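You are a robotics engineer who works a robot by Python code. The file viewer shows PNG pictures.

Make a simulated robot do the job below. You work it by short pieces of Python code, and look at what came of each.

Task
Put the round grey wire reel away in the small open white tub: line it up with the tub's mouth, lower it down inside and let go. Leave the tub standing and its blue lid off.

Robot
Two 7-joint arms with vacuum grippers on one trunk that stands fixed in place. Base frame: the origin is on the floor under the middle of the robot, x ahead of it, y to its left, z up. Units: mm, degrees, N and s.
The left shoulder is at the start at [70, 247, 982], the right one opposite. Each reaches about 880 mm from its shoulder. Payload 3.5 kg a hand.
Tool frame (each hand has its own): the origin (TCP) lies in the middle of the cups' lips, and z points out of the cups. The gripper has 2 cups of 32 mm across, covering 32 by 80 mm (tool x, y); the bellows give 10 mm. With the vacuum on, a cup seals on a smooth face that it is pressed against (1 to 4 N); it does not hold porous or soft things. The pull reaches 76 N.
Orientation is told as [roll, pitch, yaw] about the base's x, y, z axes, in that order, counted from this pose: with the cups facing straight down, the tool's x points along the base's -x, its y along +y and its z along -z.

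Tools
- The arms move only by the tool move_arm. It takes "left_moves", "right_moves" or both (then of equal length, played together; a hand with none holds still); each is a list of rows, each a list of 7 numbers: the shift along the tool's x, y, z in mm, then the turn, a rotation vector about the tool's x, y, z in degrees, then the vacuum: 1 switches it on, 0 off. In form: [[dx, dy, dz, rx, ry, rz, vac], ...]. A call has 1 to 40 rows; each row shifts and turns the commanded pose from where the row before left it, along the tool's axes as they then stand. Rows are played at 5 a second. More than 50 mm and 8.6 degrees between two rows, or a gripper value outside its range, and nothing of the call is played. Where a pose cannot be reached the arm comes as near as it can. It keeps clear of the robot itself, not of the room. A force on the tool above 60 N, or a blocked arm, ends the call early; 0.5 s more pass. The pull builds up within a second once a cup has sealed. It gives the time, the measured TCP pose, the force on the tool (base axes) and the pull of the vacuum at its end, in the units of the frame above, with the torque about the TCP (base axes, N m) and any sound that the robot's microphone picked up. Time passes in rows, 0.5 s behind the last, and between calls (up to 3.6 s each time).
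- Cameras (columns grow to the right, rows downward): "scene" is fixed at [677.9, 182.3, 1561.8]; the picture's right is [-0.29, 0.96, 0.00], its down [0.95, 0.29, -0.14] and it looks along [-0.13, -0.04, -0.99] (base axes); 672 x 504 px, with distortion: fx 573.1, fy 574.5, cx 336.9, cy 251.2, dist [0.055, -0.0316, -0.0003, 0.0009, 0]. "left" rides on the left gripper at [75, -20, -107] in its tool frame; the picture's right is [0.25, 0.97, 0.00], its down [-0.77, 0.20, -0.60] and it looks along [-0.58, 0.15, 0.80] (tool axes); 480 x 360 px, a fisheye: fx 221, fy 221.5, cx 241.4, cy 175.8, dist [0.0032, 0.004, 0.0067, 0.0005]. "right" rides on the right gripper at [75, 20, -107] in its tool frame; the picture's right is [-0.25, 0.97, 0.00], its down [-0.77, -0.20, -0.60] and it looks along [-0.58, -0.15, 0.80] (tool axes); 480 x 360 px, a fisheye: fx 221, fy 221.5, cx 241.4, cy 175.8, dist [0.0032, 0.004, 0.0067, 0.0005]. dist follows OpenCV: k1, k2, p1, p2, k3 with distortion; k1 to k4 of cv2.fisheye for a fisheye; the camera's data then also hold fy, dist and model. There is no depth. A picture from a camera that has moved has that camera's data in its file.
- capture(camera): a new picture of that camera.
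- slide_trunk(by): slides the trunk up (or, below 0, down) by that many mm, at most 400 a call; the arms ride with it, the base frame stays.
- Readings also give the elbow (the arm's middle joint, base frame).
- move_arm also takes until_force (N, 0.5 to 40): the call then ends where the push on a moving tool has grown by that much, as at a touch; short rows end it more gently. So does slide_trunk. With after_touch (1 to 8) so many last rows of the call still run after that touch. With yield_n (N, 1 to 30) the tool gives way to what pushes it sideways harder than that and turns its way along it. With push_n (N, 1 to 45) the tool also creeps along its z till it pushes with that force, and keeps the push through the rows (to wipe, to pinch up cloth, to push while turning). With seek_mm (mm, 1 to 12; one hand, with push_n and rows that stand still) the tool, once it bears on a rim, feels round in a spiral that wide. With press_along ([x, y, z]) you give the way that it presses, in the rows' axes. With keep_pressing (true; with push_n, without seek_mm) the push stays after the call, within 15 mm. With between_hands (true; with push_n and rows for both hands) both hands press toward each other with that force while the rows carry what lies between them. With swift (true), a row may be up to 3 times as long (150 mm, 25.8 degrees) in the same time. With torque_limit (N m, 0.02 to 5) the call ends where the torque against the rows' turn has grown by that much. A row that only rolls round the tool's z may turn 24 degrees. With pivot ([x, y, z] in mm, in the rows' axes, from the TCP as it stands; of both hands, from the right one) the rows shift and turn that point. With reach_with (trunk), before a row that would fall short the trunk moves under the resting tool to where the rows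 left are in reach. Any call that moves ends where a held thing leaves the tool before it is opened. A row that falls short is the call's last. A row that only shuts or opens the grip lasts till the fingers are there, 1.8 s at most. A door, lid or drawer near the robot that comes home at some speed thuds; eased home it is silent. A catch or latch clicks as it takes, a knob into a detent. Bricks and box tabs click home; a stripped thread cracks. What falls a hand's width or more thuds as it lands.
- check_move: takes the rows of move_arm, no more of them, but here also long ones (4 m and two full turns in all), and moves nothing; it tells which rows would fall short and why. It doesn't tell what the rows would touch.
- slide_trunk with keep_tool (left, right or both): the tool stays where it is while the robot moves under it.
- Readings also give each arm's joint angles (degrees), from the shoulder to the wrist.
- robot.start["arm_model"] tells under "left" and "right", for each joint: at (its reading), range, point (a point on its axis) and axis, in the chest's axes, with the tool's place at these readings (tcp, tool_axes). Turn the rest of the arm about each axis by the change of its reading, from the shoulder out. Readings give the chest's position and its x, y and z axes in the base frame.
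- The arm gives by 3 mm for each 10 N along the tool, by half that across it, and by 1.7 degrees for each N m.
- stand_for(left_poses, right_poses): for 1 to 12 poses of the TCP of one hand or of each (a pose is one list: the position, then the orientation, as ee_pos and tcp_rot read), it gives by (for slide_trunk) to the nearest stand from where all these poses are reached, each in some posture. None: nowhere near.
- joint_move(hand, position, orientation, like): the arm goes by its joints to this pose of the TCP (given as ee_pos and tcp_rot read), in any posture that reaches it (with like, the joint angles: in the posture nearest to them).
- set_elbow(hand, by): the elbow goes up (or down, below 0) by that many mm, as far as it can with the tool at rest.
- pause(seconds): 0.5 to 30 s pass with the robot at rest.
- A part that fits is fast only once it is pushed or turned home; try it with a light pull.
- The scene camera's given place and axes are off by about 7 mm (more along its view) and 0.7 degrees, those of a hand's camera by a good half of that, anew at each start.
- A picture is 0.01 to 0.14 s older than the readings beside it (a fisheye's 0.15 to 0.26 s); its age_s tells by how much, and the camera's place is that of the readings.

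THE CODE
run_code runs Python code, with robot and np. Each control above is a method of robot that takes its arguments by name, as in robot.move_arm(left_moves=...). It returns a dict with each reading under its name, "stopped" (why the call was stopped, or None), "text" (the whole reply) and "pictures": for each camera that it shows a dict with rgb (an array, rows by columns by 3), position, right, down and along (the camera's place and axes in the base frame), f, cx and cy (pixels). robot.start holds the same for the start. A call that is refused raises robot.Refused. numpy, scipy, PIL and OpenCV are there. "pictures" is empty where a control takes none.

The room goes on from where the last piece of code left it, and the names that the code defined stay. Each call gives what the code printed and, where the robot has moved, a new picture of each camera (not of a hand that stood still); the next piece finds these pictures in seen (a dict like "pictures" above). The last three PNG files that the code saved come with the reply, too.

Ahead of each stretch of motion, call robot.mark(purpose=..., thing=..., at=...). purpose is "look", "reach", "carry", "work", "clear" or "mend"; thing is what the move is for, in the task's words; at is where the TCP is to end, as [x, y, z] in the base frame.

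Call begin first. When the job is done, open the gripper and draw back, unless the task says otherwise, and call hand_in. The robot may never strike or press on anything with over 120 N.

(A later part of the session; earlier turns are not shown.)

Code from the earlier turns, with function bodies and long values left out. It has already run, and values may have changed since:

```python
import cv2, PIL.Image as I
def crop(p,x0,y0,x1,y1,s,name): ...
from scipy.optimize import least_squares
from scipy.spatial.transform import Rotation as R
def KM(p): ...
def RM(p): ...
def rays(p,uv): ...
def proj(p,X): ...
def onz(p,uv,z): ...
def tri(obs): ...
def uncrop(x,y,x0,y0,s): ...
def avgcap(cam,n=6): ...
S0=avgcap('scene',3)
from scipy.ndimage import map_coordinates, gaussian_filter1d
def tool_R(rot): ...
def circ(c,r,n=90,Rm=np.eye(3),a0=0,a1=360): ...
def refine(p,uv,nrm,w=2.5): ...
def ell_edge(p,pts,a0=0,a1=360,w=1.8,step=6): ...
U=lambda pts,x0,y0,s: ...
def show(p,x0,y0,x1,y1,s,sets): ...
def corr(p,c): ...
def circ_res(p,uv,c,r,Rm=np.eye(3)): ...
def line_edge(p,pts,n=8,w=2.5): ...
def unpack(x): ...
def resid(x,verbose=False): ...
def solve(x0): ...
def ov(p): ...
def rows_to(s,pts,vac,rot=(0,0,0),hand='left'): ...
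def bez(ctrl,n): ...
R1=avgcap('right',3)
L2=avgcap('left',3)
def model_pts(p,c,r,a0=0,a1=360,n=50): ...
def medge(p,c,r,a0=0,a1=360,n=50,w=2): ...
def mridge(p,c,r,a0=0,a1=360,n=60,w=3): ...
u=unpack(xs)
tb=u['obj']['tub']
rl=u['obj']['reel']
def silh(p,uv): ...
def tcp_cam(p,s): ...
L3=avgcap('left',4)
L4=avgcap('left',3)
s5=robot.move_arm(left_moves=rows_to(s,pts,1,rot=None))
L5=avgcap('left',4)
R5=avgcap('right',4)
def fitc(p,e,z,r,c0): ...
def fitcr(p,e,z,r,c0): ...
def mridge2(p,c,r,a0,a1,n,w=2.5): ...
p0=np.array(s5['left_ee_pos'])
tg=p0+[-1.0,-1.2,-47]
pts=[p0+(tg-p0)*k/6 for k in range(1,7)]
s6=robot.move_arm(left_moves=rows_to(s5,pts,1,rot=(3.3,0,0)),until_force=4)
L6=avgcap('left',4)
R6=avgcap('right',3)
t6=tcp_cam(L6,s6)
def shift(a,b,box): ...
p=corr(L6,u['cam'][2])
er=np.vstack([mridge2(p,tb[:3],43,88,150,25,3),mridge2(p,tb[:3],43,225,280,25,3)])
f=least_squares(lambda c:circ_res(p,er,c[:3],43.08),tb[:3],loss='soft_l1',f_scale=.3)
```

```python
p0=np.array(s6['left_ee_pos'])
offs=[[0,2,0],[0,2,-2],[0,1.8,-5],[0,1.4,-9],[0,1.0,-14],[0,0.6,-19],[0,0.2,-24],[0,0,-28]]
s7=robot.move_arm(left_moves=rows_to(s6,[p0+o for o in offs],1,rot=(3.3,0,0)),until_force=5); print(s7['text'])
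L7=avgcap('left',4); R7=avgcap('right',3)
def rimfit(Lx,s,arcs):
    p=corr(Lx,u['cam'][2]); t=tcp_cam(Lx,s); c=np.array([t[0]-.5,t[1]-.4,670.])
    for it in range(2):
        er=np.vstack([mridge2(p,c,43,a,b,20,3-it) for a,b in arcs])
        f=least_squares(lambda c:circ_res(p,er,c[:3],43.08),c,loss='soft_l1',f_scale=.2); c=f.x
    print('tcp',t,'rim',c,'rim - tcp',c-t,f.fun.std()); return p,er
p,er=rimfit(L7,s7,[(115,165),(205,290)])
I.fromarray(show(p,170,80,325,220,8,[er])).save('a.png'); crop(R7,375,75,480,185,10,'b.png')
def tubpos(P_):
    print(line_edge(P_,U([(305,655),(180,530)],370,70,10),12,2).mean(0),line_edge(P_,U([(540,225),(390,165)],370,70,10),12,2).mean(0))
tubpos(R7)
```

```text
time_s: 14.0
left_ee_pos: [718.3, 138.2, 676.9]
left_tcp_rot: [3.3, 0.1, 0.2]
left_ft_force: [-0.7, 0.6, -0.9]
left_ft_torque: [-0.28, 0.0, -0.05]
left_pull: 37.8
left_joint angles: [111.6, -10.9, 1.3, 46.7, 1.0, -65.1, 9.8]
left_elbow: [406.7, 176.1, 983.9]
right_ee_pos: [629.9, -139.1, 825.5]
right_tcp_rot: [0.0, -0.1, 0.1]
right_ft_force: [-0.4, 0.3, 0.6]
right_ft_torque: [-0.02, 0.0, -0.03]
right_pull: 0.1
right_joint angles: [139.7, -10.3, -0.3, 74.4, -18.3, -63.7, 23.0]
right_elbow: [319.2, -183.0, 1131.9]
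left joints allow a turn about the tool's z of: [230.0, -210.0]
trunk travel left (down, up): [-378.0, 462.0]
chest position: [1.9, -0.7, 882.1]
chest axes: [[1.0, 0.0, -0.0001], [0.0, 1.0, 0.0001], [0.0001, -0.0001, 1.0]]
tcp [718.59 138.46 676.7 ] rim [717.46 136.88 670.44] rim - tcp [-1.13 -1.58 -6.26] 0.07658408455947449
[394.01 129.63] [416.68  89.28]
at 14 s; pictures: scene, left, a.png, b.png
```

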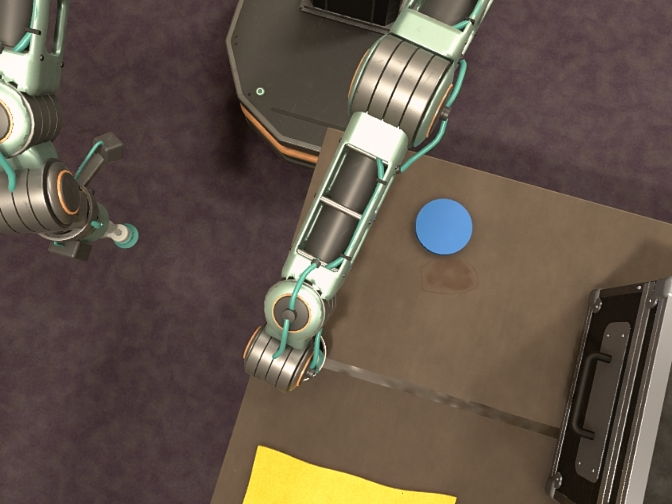

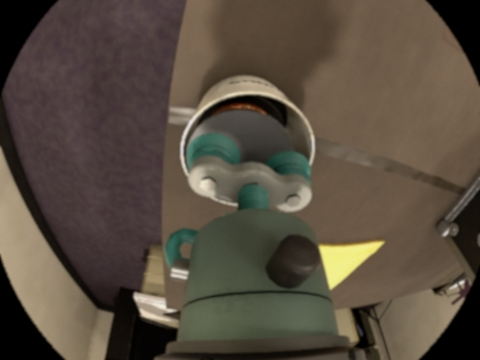

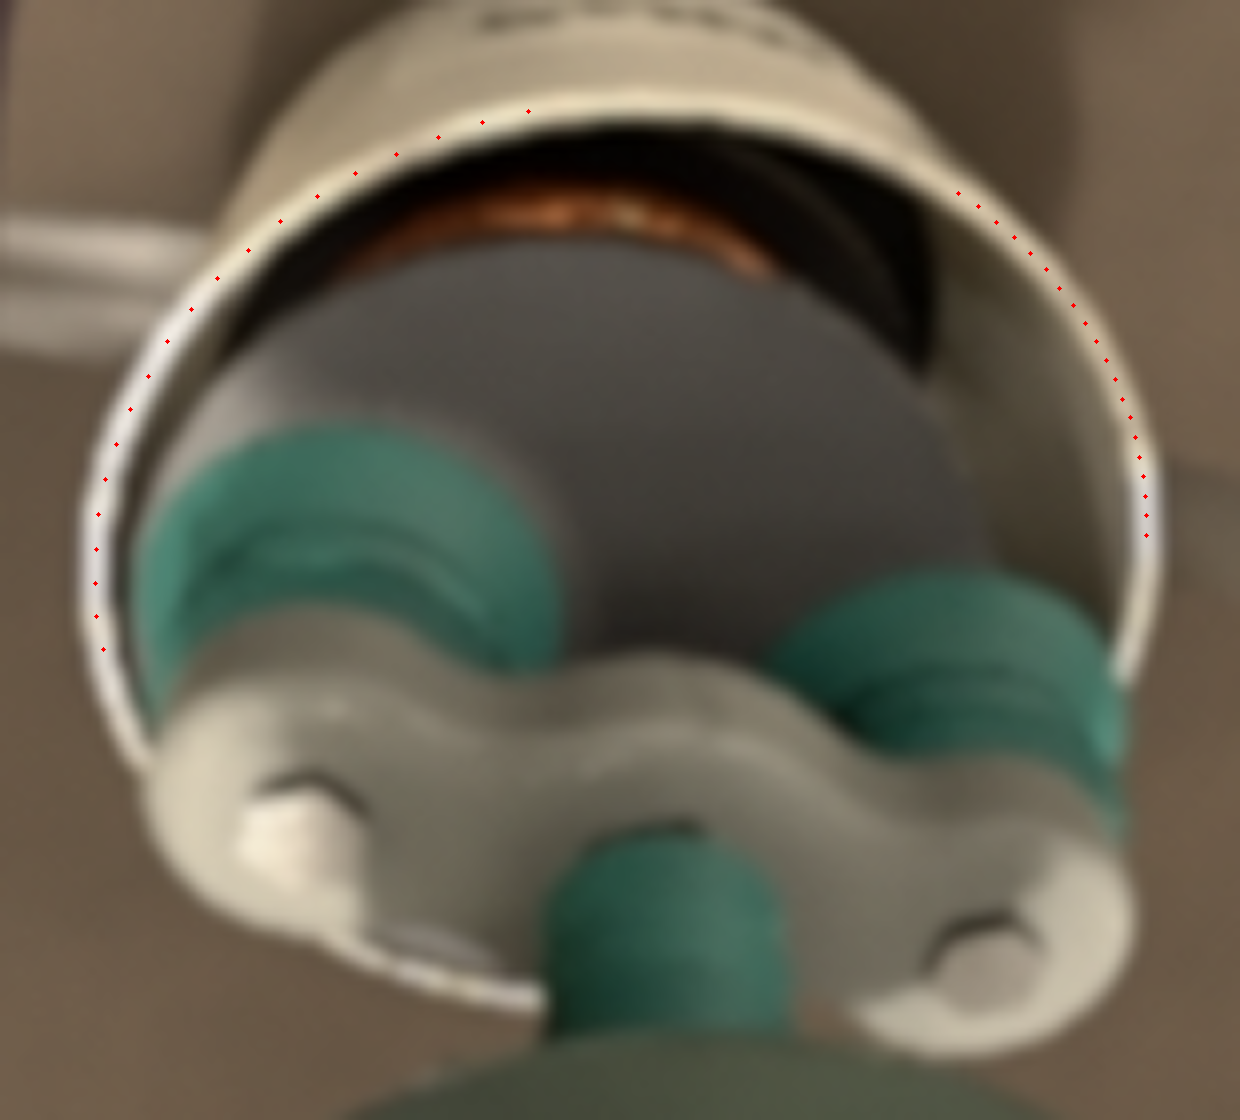

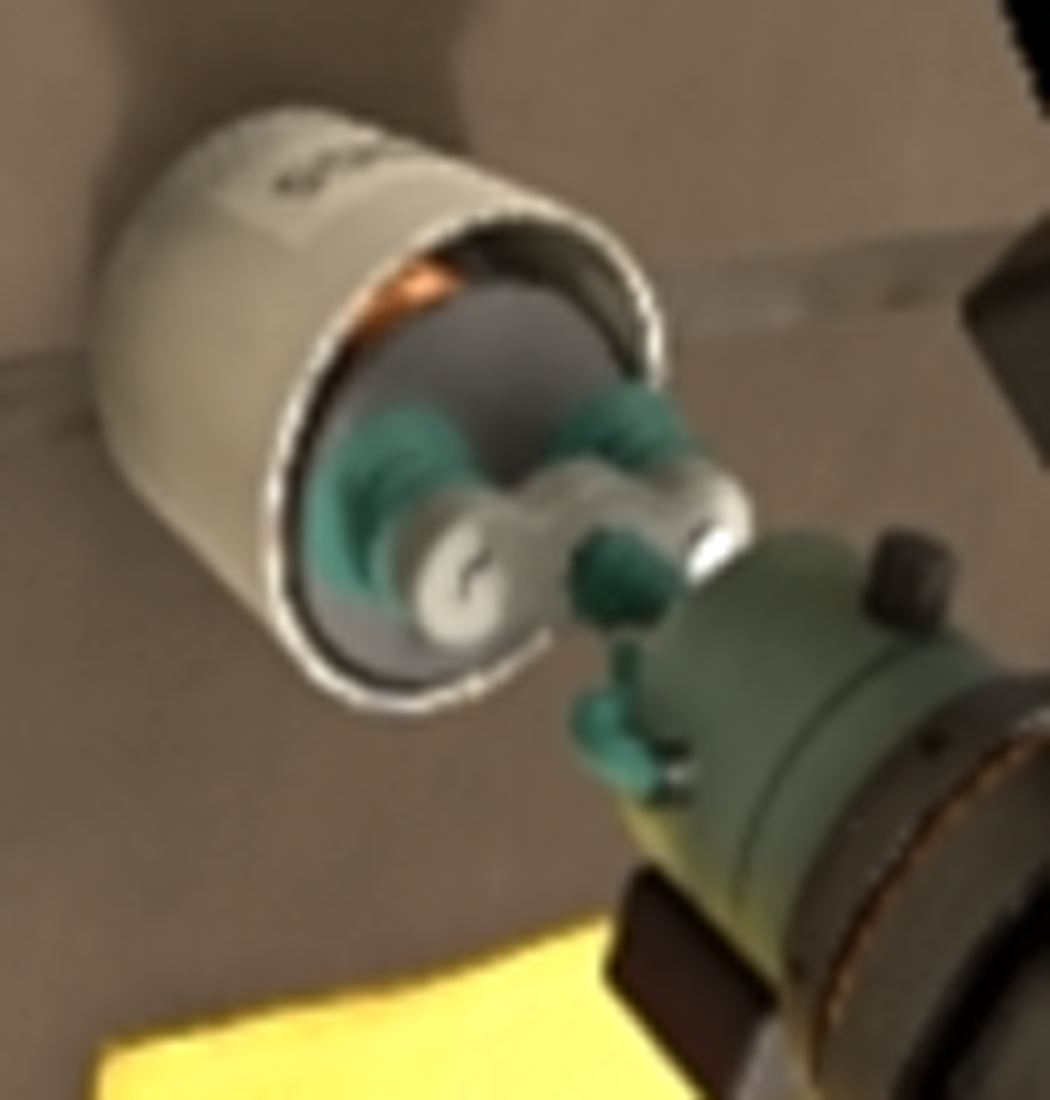

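```python
p0=np.array(s7['left_ee_pos'])
offs=[[-.3,0,-2],[-.6,0,-4],[-.7,-.4,-5.5],[-.7,-1.1,-7]]+[[-.7,-1.1,-7-2.5*k] for k in range(1,12)]
s8=robot.move_arm(left_moves=rows_to(s7,[p0+o for o in offs],1,rot=None),until_force=5); print(s8['text'])
L8=avgcap('left',4); R8=avgcap('right',3)
p,er=rimfit(L8,s8,[(115,165),(205,290)])
I.fromarray(show(p,160,80,335,240,7,[er])).save('a.png'); crop(R8,375,75,480,185,10,'b.png'); tubpos(R8)
```

```text
time_s: 16.0
left_ee_pos: [717.3, 136.3, 668.5]
left_tcp_rot: [3.7, 0.0, 0.0]
left_ft_force: [-0.2, 0.0, 0.6]
left_ft_torque: [-0.17, -0.03, 0.0]
left_pull: 38.3
left_joint angles: [110.8, -11.4, 1.0, 46.6, 1.2, -64.5, 9.9]
left_elbow: [412.0, 176.0, 976.7]
right_ee_pos: [629.8, -139.2, 825.6]
right_tcp_rot: [0.0, -0.1, 0.1]
right_ft_force: [0.6, 0.9, 0.8]
right_ft_torque: [0.01, 0.01, -0.01]
right_pull: 0.1
right_joint angles: [139.7, -10.3, -0.3, 74.4, -18.3, -63.7, 23.0]
right_elbow: [319.2, -183.0, 1131.9]
left joints allow a turn about the tool's z of: [230.0, -210.0]
trunk travel left (down, up): [-378.0, 462.0]
chest position: [1.8, -0.6, 882.0]
chest axes: [[1.0, 0.0, 0.0], [0.0, 1.0, 0.0001], [0.0, -0.0001, 1.0]]
stopped in row 7 (left hand): the force on the tool changed by as much as was asked; the commanded pose now lies on the row's line, as far along as the tool got
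tcp [717.47 136.34 668.32] rim [717.78 134.99 670.83] rim - tcp [ 0.31 -1.36  2.51] 0.1135021145752735
[393.5  130.15] [416.36  90.08]
at 16 s; pictures: scene, left, a.png, b.png
```

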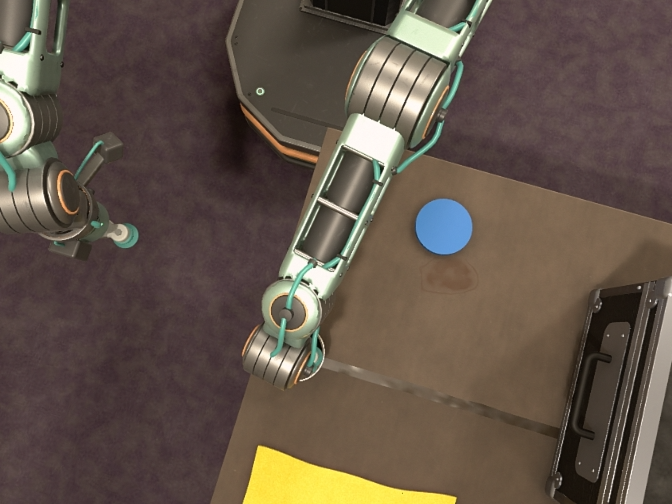

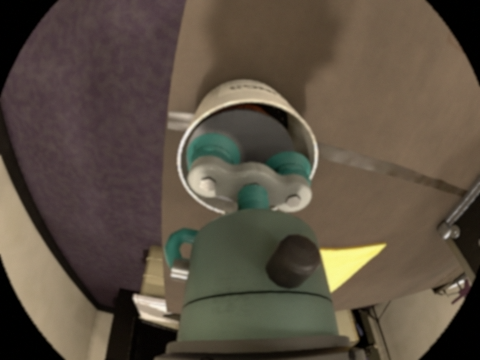

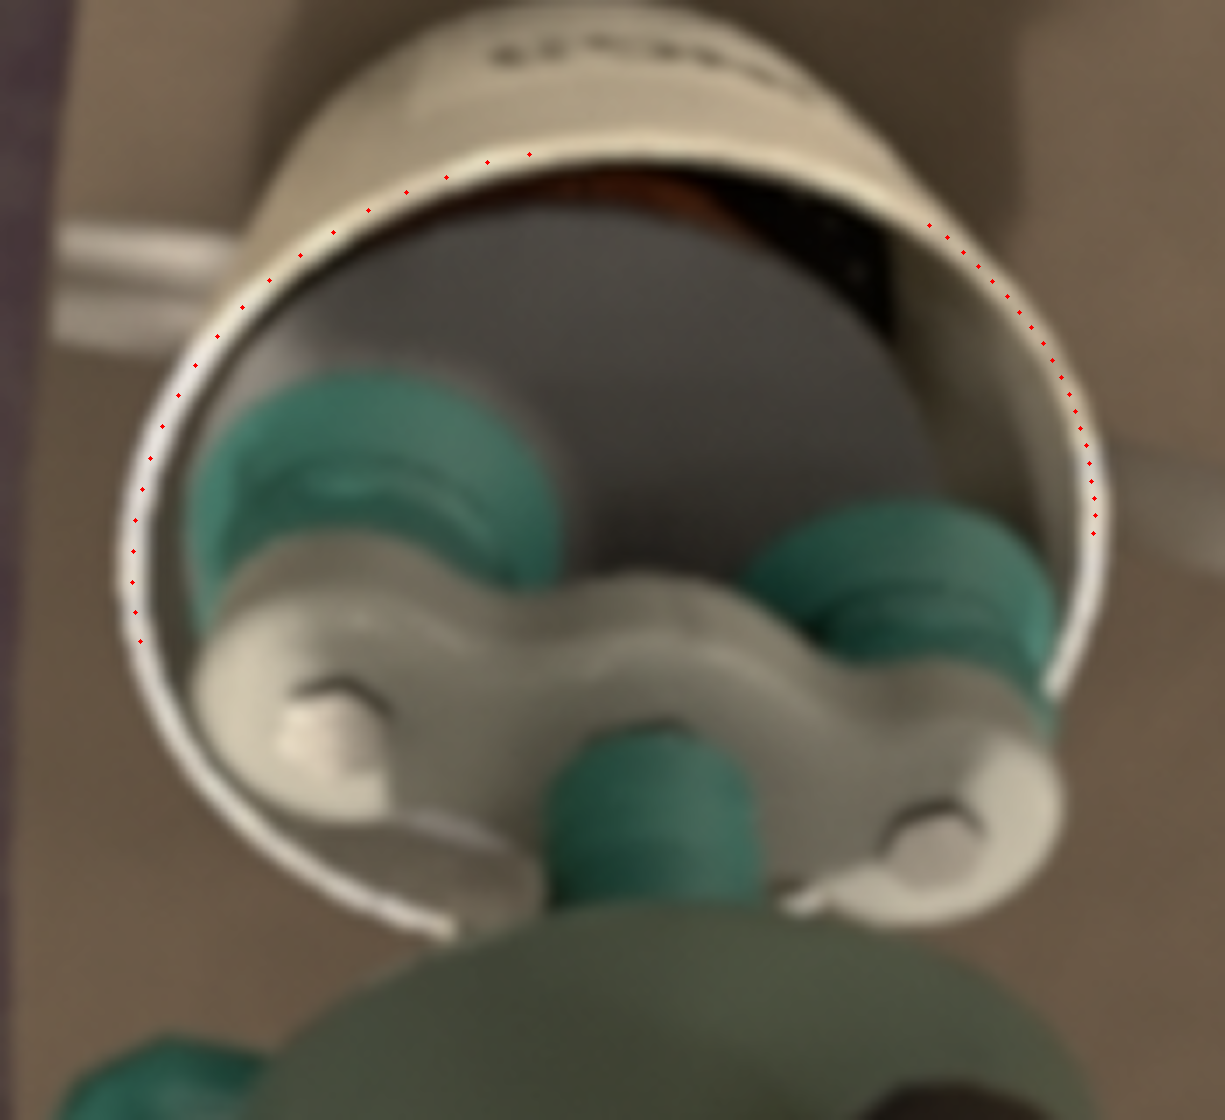

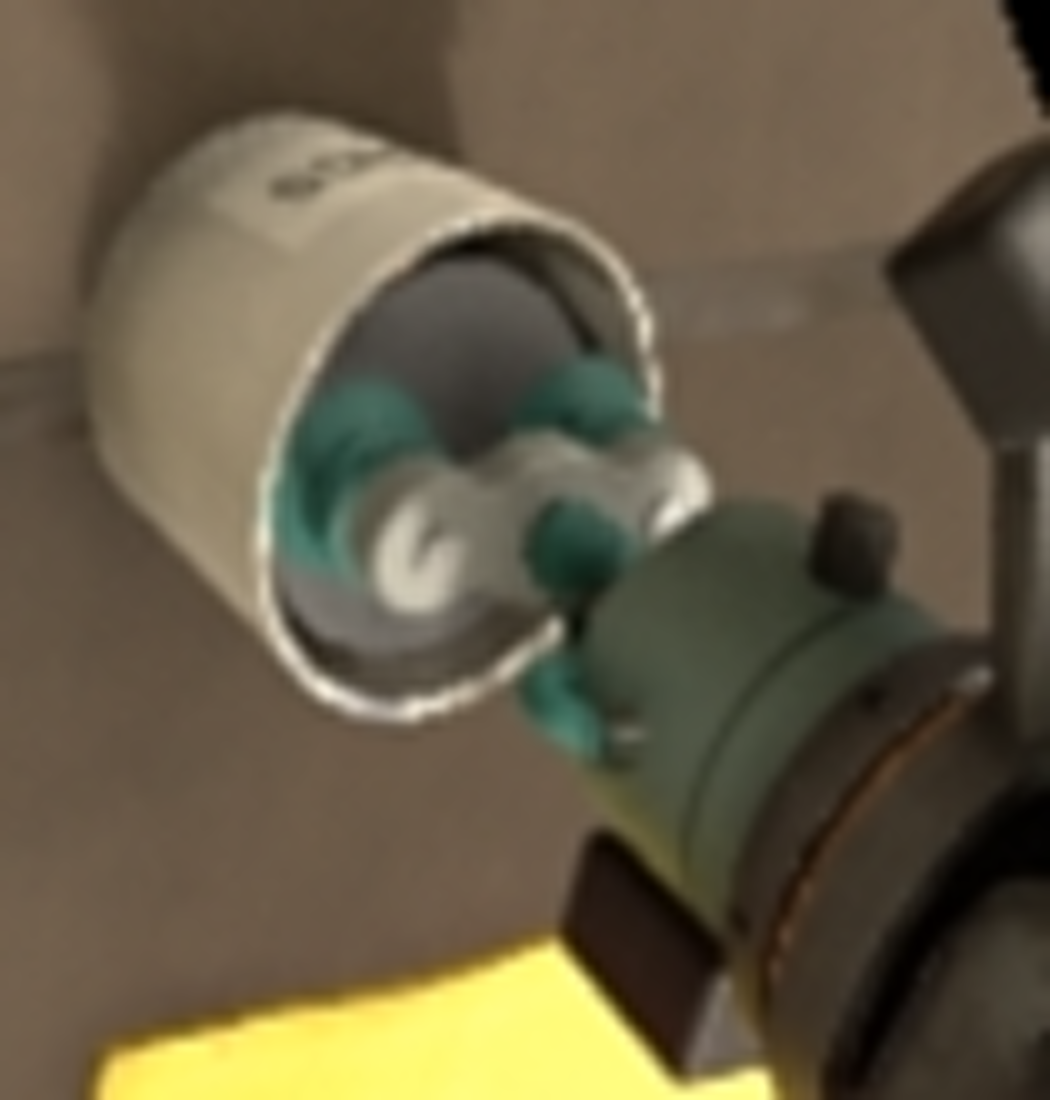

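```python
robot.mark(purpose='carry',thing='round grey wire reel',at=[717.3,137.9,664.5])
s=dict(s8); s['left_tcp_rot']=[3.3,0,0]; p0=np.array(s8['left_ee_pos'])
offs=[[0,1.6*k/6,-4.0*k/6] for k in range(1,7)]
s9=robot.move_arm(left_moves=rows_to(s,[p0+o for o in offs],1,rot=(10.5,0,0)),until_force=5); print(s9['text'])
L9=avgcap('left',4); R9=avgcap('right',3)
p,er=rimfit(L9,s9,[(115,165),(205,290)])
I.fromarray(show(p,160,80,335,240,7,[er])).save('a.png'); crop(R9,375,75,480,185,10,'b.png'); tubpos(R9)
```

```text
time_s: 17.6
left_ee_pos: [716.7, 138.7, 664.3]
left_tcp_rot: [10.9, -0.2, 0.0]
left_ft_force: [-0.4, 0.6, -0.1]
left_ft_torque: [-0.24, 0.0, -0.03]
left_pull: 38.2
left_joint angles: [109.0, -15.6, -4.3, 44.2, 3.6, -66.7, 9.9]
left_elbow: [406.9, 154.2, 964.1]
right_ee_pos: [629.9, -139.3, 825.5]
right_tcp_rot: [0.0, -0.1, 0.1]
right_ft_force: [0.3, 0.1, 0.1]
right_ft_torque: [0.01, 0.01, -0.02]
right_pull: 0.1
right_joint angles: [139.7, -10.3, -0.3, 74.4, -18.3, -63.7, 23.0]
right_elbow: [319.2, -183.0, 1131.9]
left joints allow a turn about the tool's z of: [230.0, -200.0]
trunk travel left (down, up): [-378.0, 462.0]
chest position: [1.9, -0.8, 882.1]
chest axes: [[1.0, 0.0, -0.0001], [0.0, 1.0, 0.0002], [0.0001, -0.0002, 1.0]]
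tcp [716.92 138.85 665.09] rim [716.67 136.39 671.1 ] rim - tcp [-0.25 -2.47  6.  ] 0.18881704477663913
[393.74 129.9 ] [416.46  89.83]
at 18 s; pictures: scene, left, a.png, b.png
```

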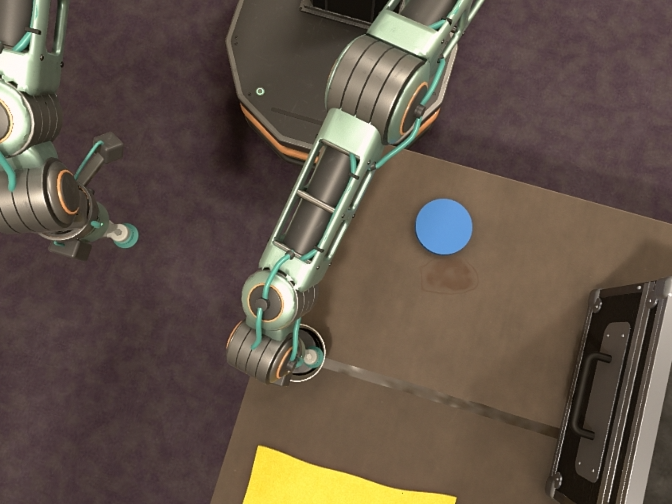

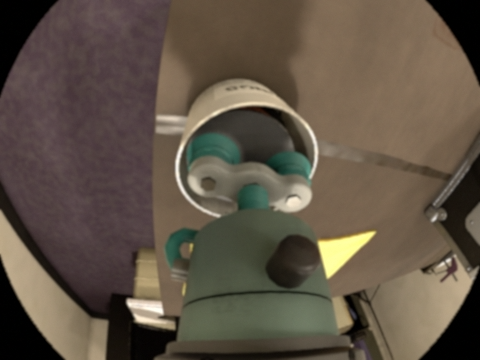

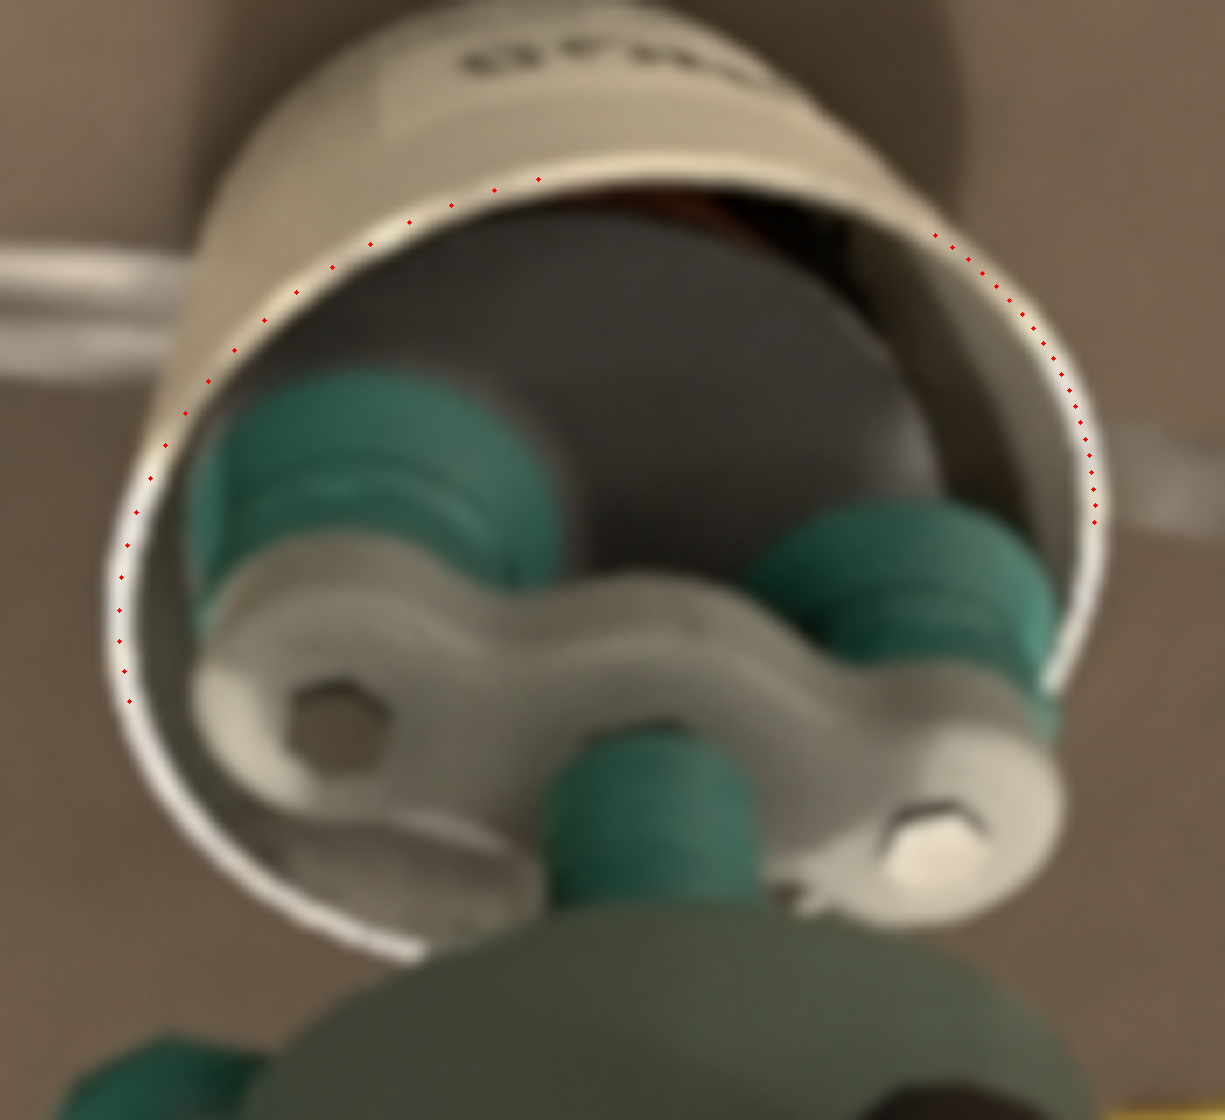

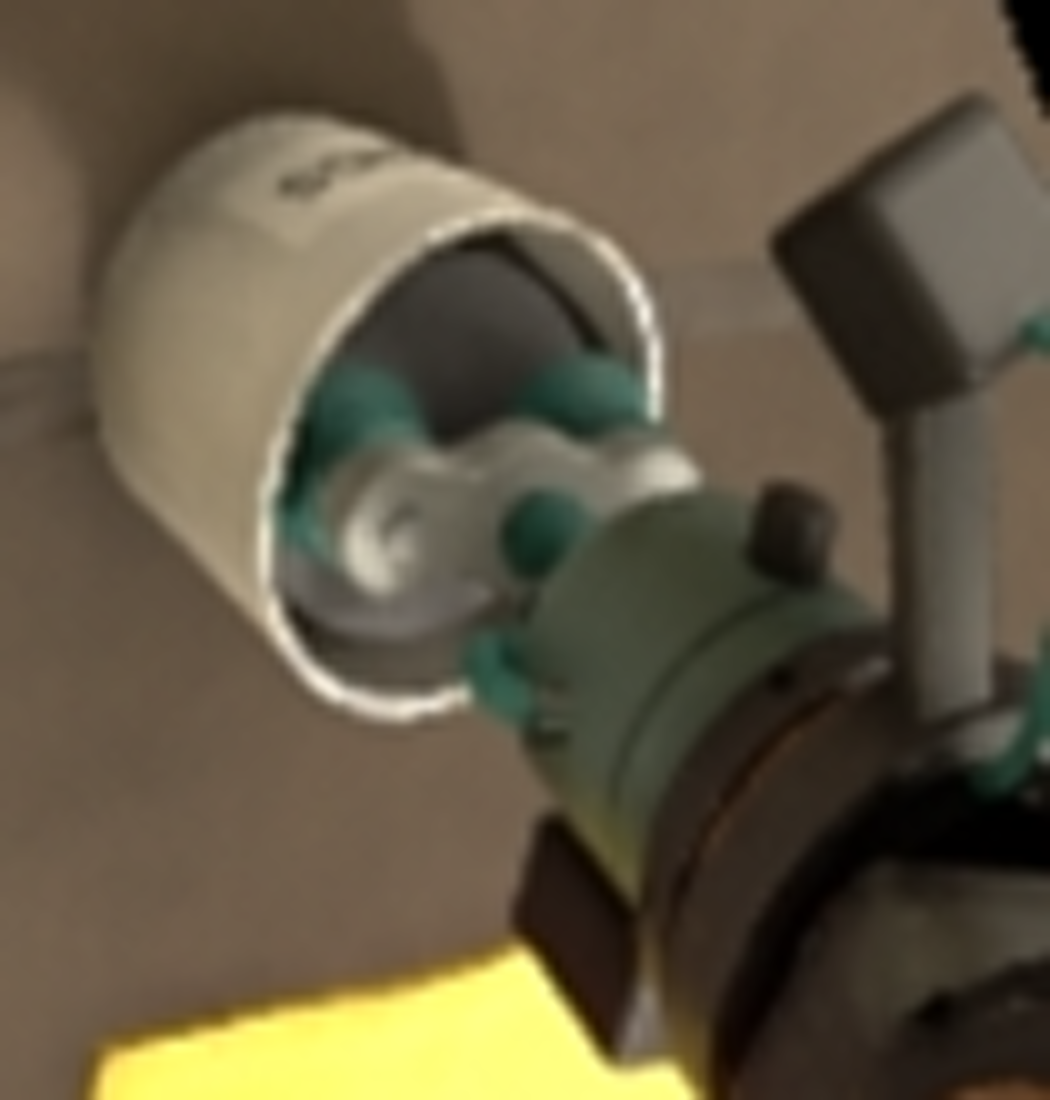

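```python
robot.mark(purpose='clear',thing='round grey wire reel',at=[630,160,800])
s10=robot.move_arm(left_moves=[[0,0,0,0,0,0,0]]*3); print(s10['text'])
L10=avgcap('left',2); R10=avgcap('right',2)
crop(L10,160,80,335,240,7,'a.png'); crop(R10,375,75,480,185,10,'b.png'); tubpos(R10)
```

```text
time_s: 18.8
left_ee_pos: [716.9, 138.7, 664.0]
left_tcp_rot: [10.9, -0.2, 0.0]
left_ft_force: [0.4, 0.4, -0.7]
left_mean force: [-0.11, 0.09, 0.05]
left_ft_torque: [0.01, 0.03, 0.03]
left_pull: 0.0
left_joint angles: [109.0, -15.6, -4.3, 44.1, 3.7, -66.7, 9.9]
left_elbow: [406.9, 154.2, 964.1]
right_ee_pos: [630.0, -139.1, 825.5]
right_tcp_rot: [0.0, -0.1, 0.1]
right_ft_force: [0.1, -0.6, 0.1]
right_mean force: [0.02, 0.03, 0.05]
right_ft_torque: [0.0, -0.01, -0.01]
right_pull: 0.0
right_joint angles: [139.7, -10.3, -0.3, 74.4, -18.3, -63.7, 23.0]
right_elbow: [319.2, -183.0, 1131.9]
left joints allow a turn about the tool's z of: [230.0, -200.0]
trunk travel left (down, up): [-378.0, 462.0]
chest position: [2.0, -0.6, 882.1]
chest axes: [[1.0, 0.0, -0.0002], [0.0, 1.0, 0.0], [0.0002, 0.0, 1.0]]
[393.64 130.  ] [416.44  89.9 ]
at 19 s; pictures: scene, left, a.png, b.png
```

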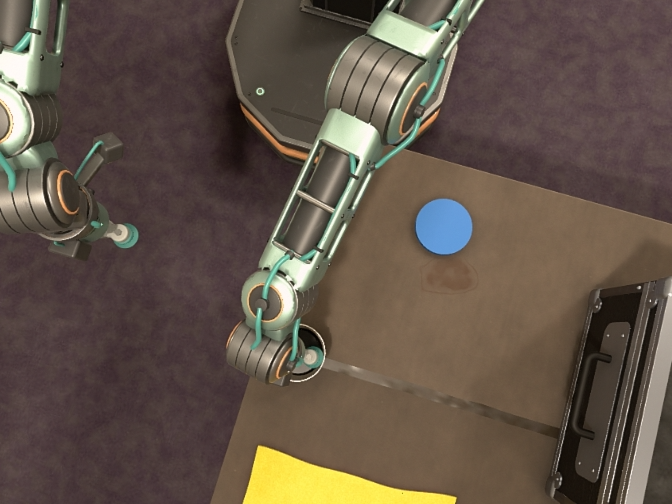

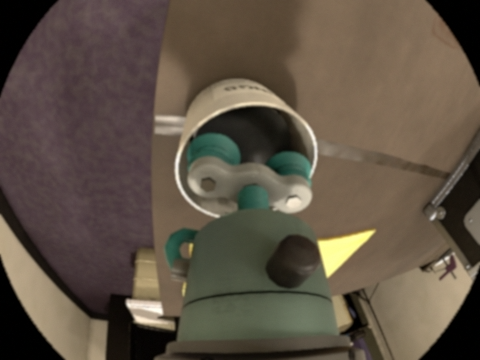

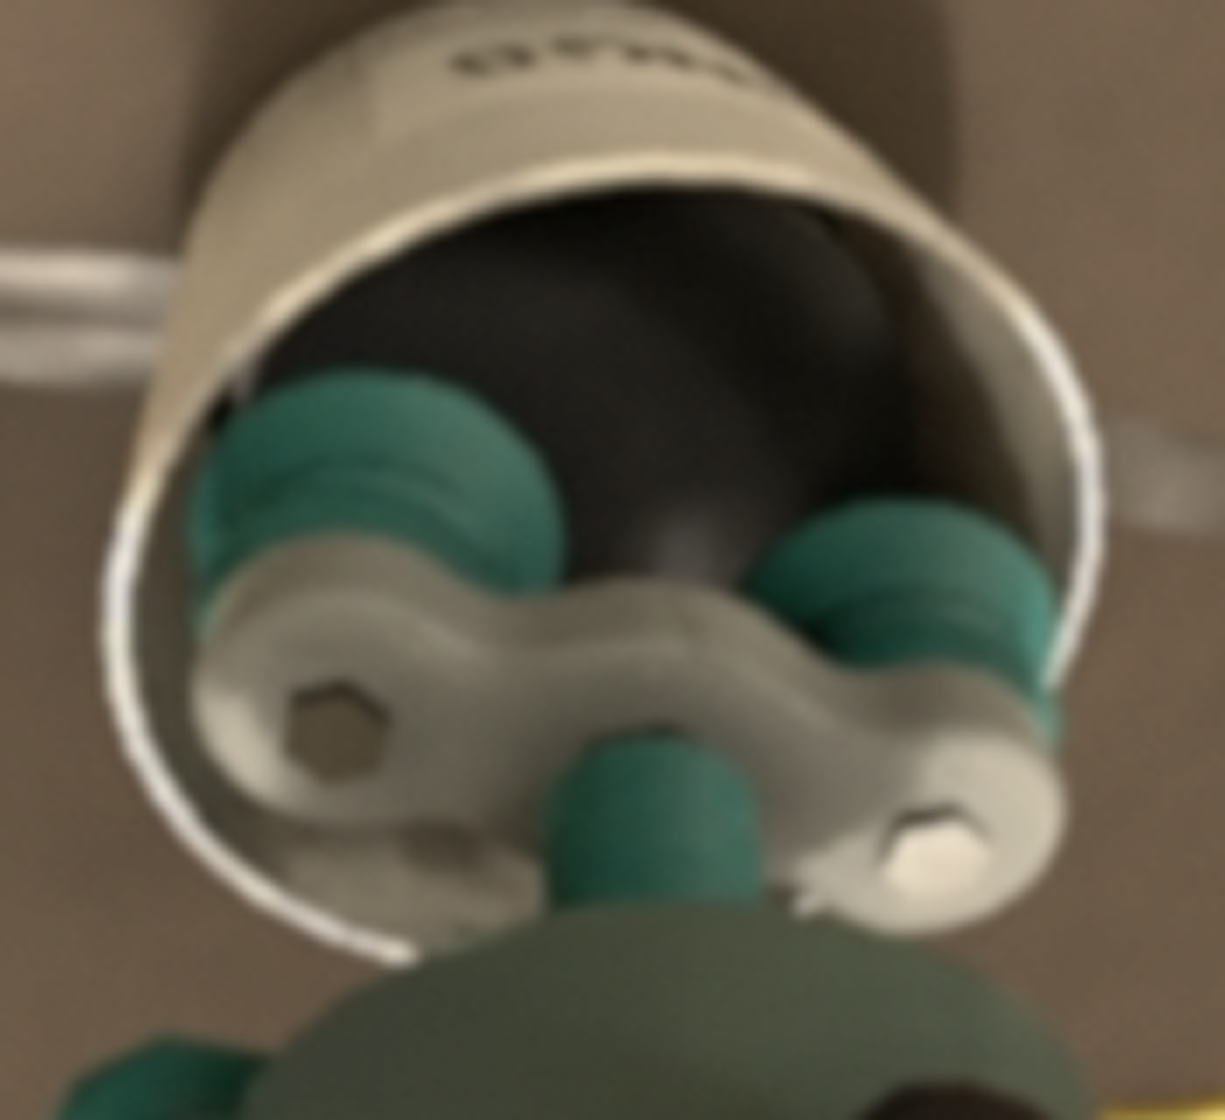

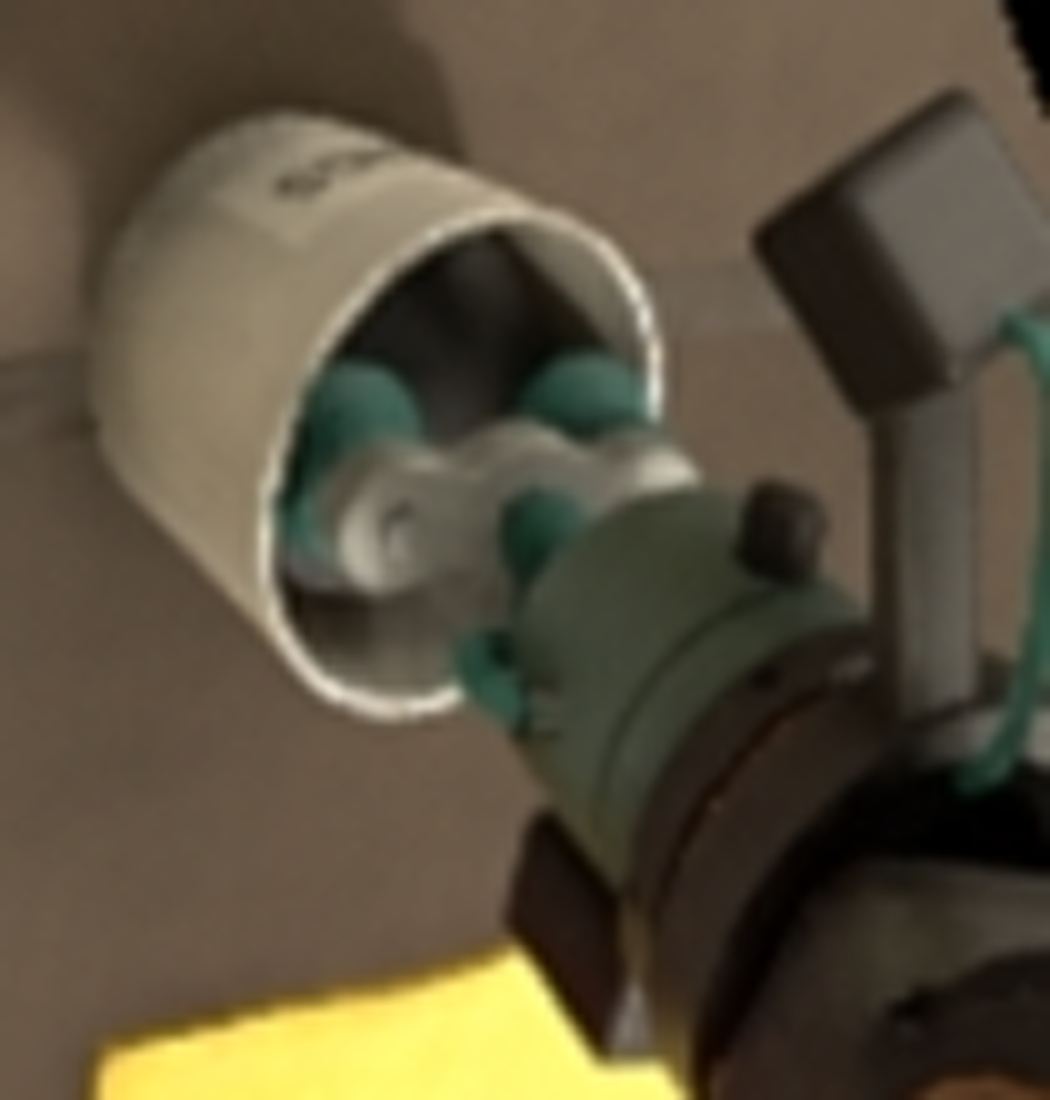

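```python
robot.mark(purpose='clear',thing='round grey wire reel',at=[620,160,800])
p0=np.array(s10['left_ee_pos'])
pts=bez([p0,p0+[0,1,70],p0+[0,2,125],[620,160,800]],12)
s11=robot.move_arm(left_moves=rows_to(s10,pts,0,rot=(0,0,0))); print(s11['text'])
S11=avgcap('scene',3); L11=avgcap('left',3); R11=avgcap('right',3); tubpos(R11)
ps=corr(S11,u['cam'][0]); pl=corr(L11,u['cam'][2]); pr=corr(R11,u['cam'][1])
c1=fitc(ps,mridge2(ps,tb[:3],43,0,360,60,2),tb[2],43.08,tb); ps0=corr(S0,u['cam'][0]); c0=fitc(ps0,mridge2(ps0,tb[:3],43,0,360,60,2),tb[2],43.08,tb); print(c0,c1)
crop(S11,255,305,345,400,10,'a.png'); crop(L11,160,90,280,200,9,'b.png'); crop(R11,375,75,455,155,12,'c.png')
```

```text
time_s: 21.7
left_ee_pos: [621.7, 159.1, 800.2]
left_tcp_rot: [0.1, 0.1, 0.3]
left_ft_force: [-0.1, 0.3, 0.1]
left_ft_torque: [0.0, 0.0, 0.01]
left_pull: 0.1
left_joint angles: [139.9, -6.0, 6.4, 80.2, -0.8, -59.5, 9.8]
left_elbow: [323.6, 205.9, 1131.9]
right_ee_pos: [630.0, -138.9, 825.4]
right_tcp_rot: [0.0, -0.1, 0.1]
right_ft_force: [-0.7, -0.5, 0.4]
right_ft_torque: [0.01, -0.01, 0.02]
right_pull: 0.0
right_joint angles: [139.7, -10.3, -0.2, 74.4, -18.3, -63.7, 23.0]
right_elbow: [319.2, -183.0, 1131.9]
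left joints allow a turn about the tool's z of: [140.0, -210.0]
trunk travel left (down, up): [-378.0, 462.0]
chest position: [2.1, -0.4, 882.1]
chest axes: [[1.0, 0.0, -0.0003], [0.0, 1.0, -0.0002], [0.0003, 0.0002, 1.0]]
[393.54 130.1 ] [416.41  89.97]
(array([717.77, 137.14]), np.float64(0.23337426041321788)) (array([718.53, 136.11]), np.float64(0.18211439600981924))
at 22 s; pictures: scene, left, a.png, b.png, c.png
```

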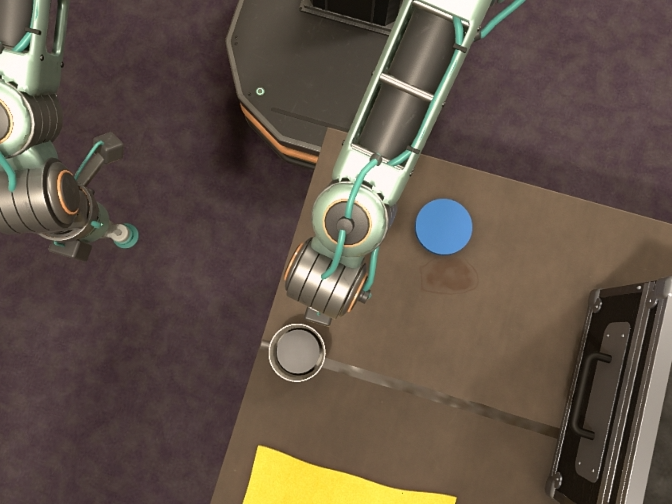

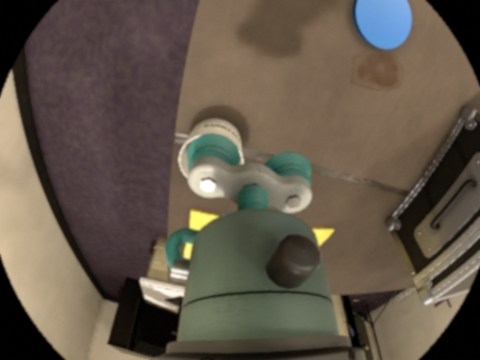

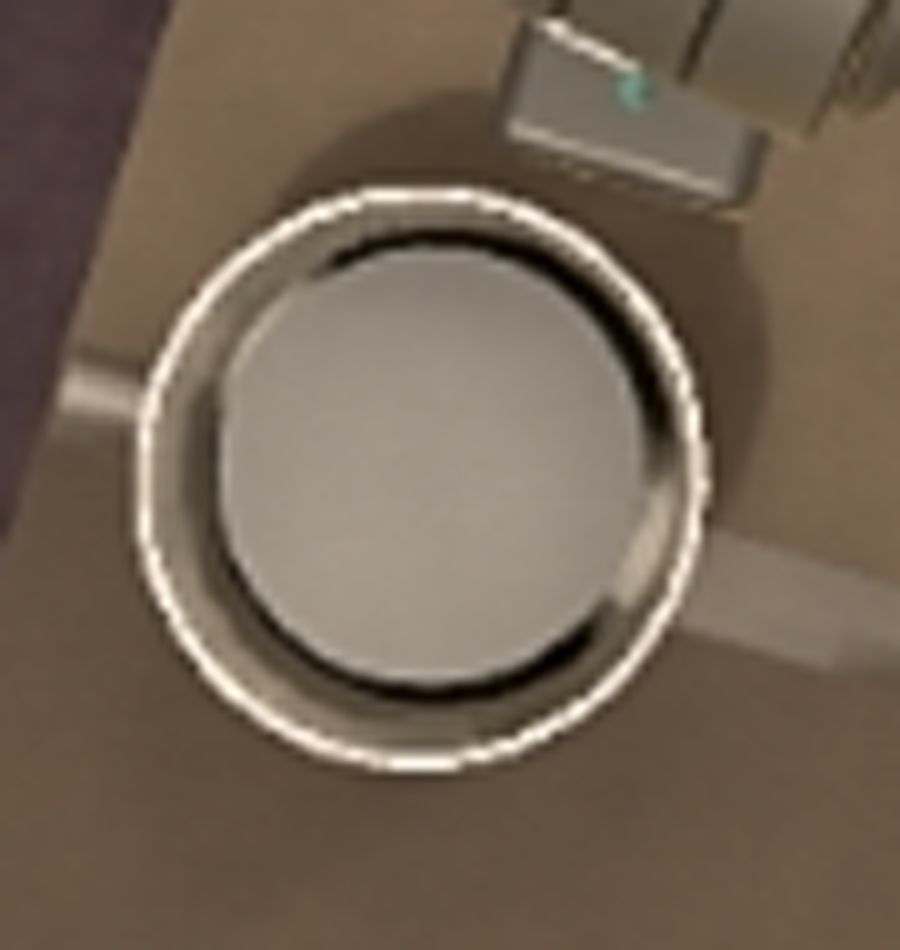

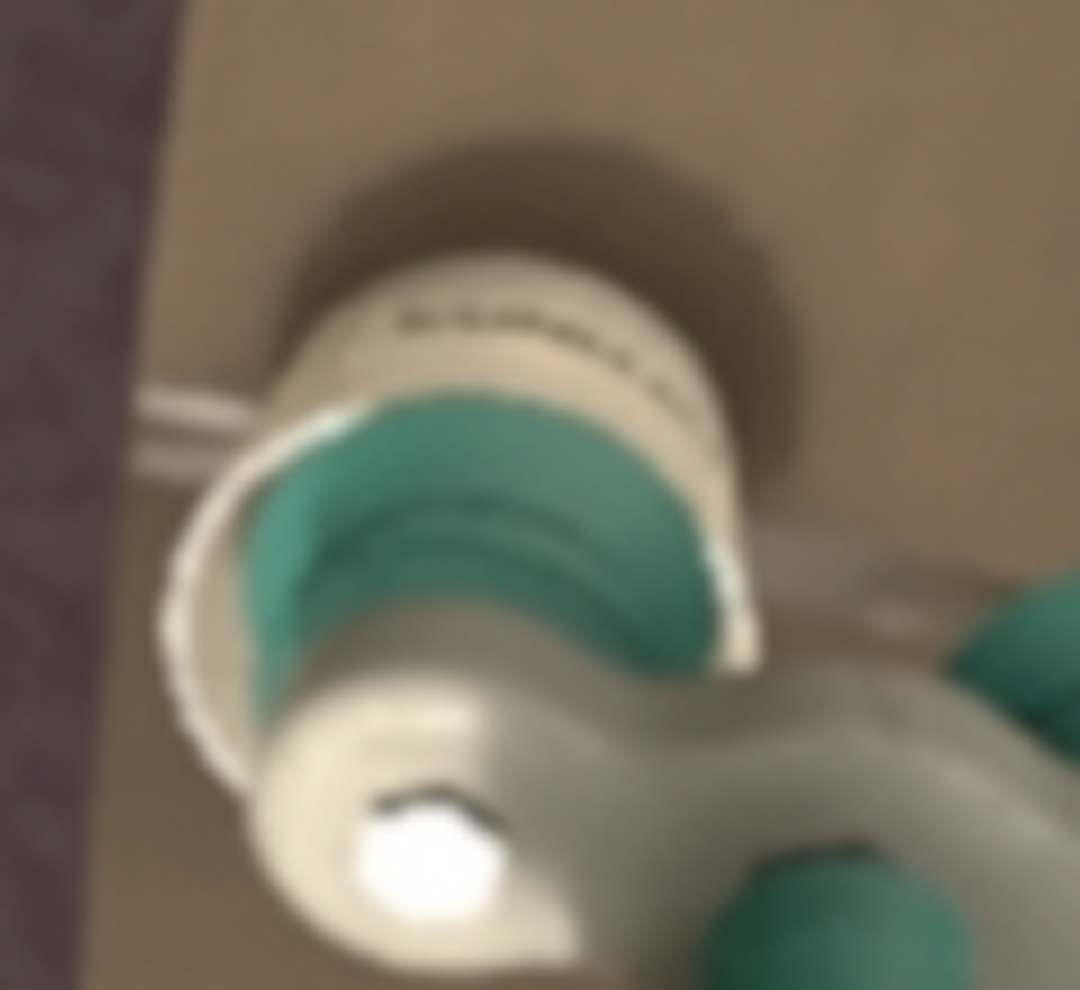

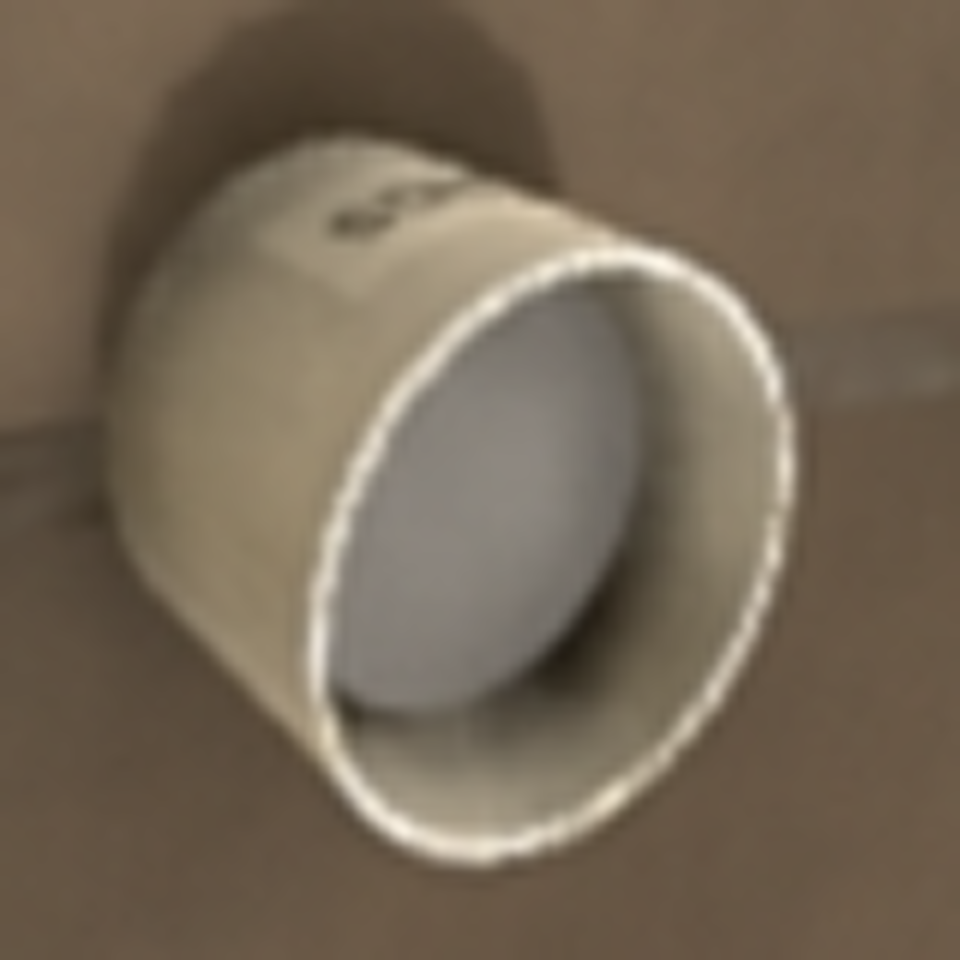

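```python
c=np.array([718.5,136.5,647.])
es=medge(ps,c,33.8,n=60,w=1.8); e2=medge(pr,c,33.8,-25,135,30,w=2)
def rf(z):
    Rm=R.from_rotvec(np.radians([z[3],z[4],0])).as_matrix()
    return np.r_[circ_res(ps,es,z[:3],z[5],Rm),circ_res(pr,e2,z[:3],z[5],Rm)]
f=least_squares(rf,[*c,0,0,33.8],loss='soft_l1',f_scale=.3); print(f.x,f.fun.std(),'top on table was',rl[2],'rim',tb[2])
I.fromarray(show(pr,375,75,455,155,12,[e2,proj(pr,circ(f.x[:3],33.8,45))])).save('a.png')
```

```text
[717.48 135.95 644.69   2.     0.24  34.35] 0.44555569855198063 top on table was 642.9121082587646 rim 667.9578998588463
at 22 s; pictures: a.png
```

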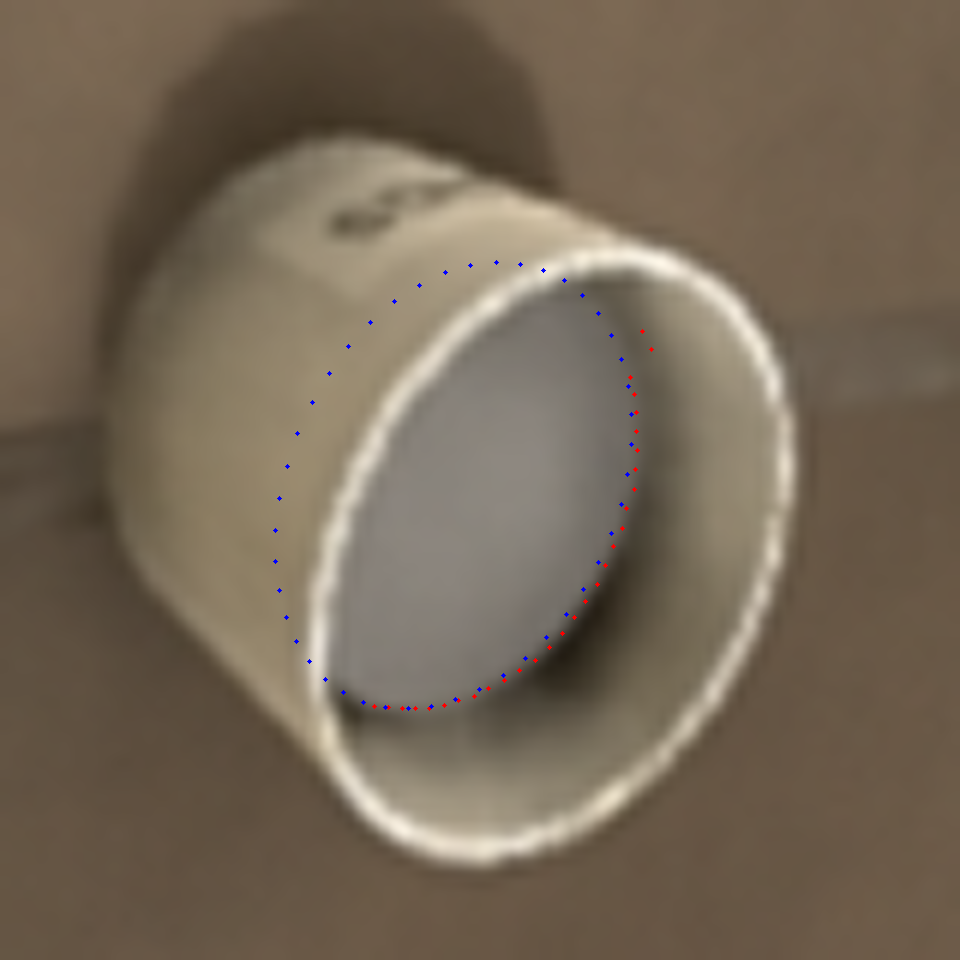

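Request:
hand_in()

```text
Handed in.
```

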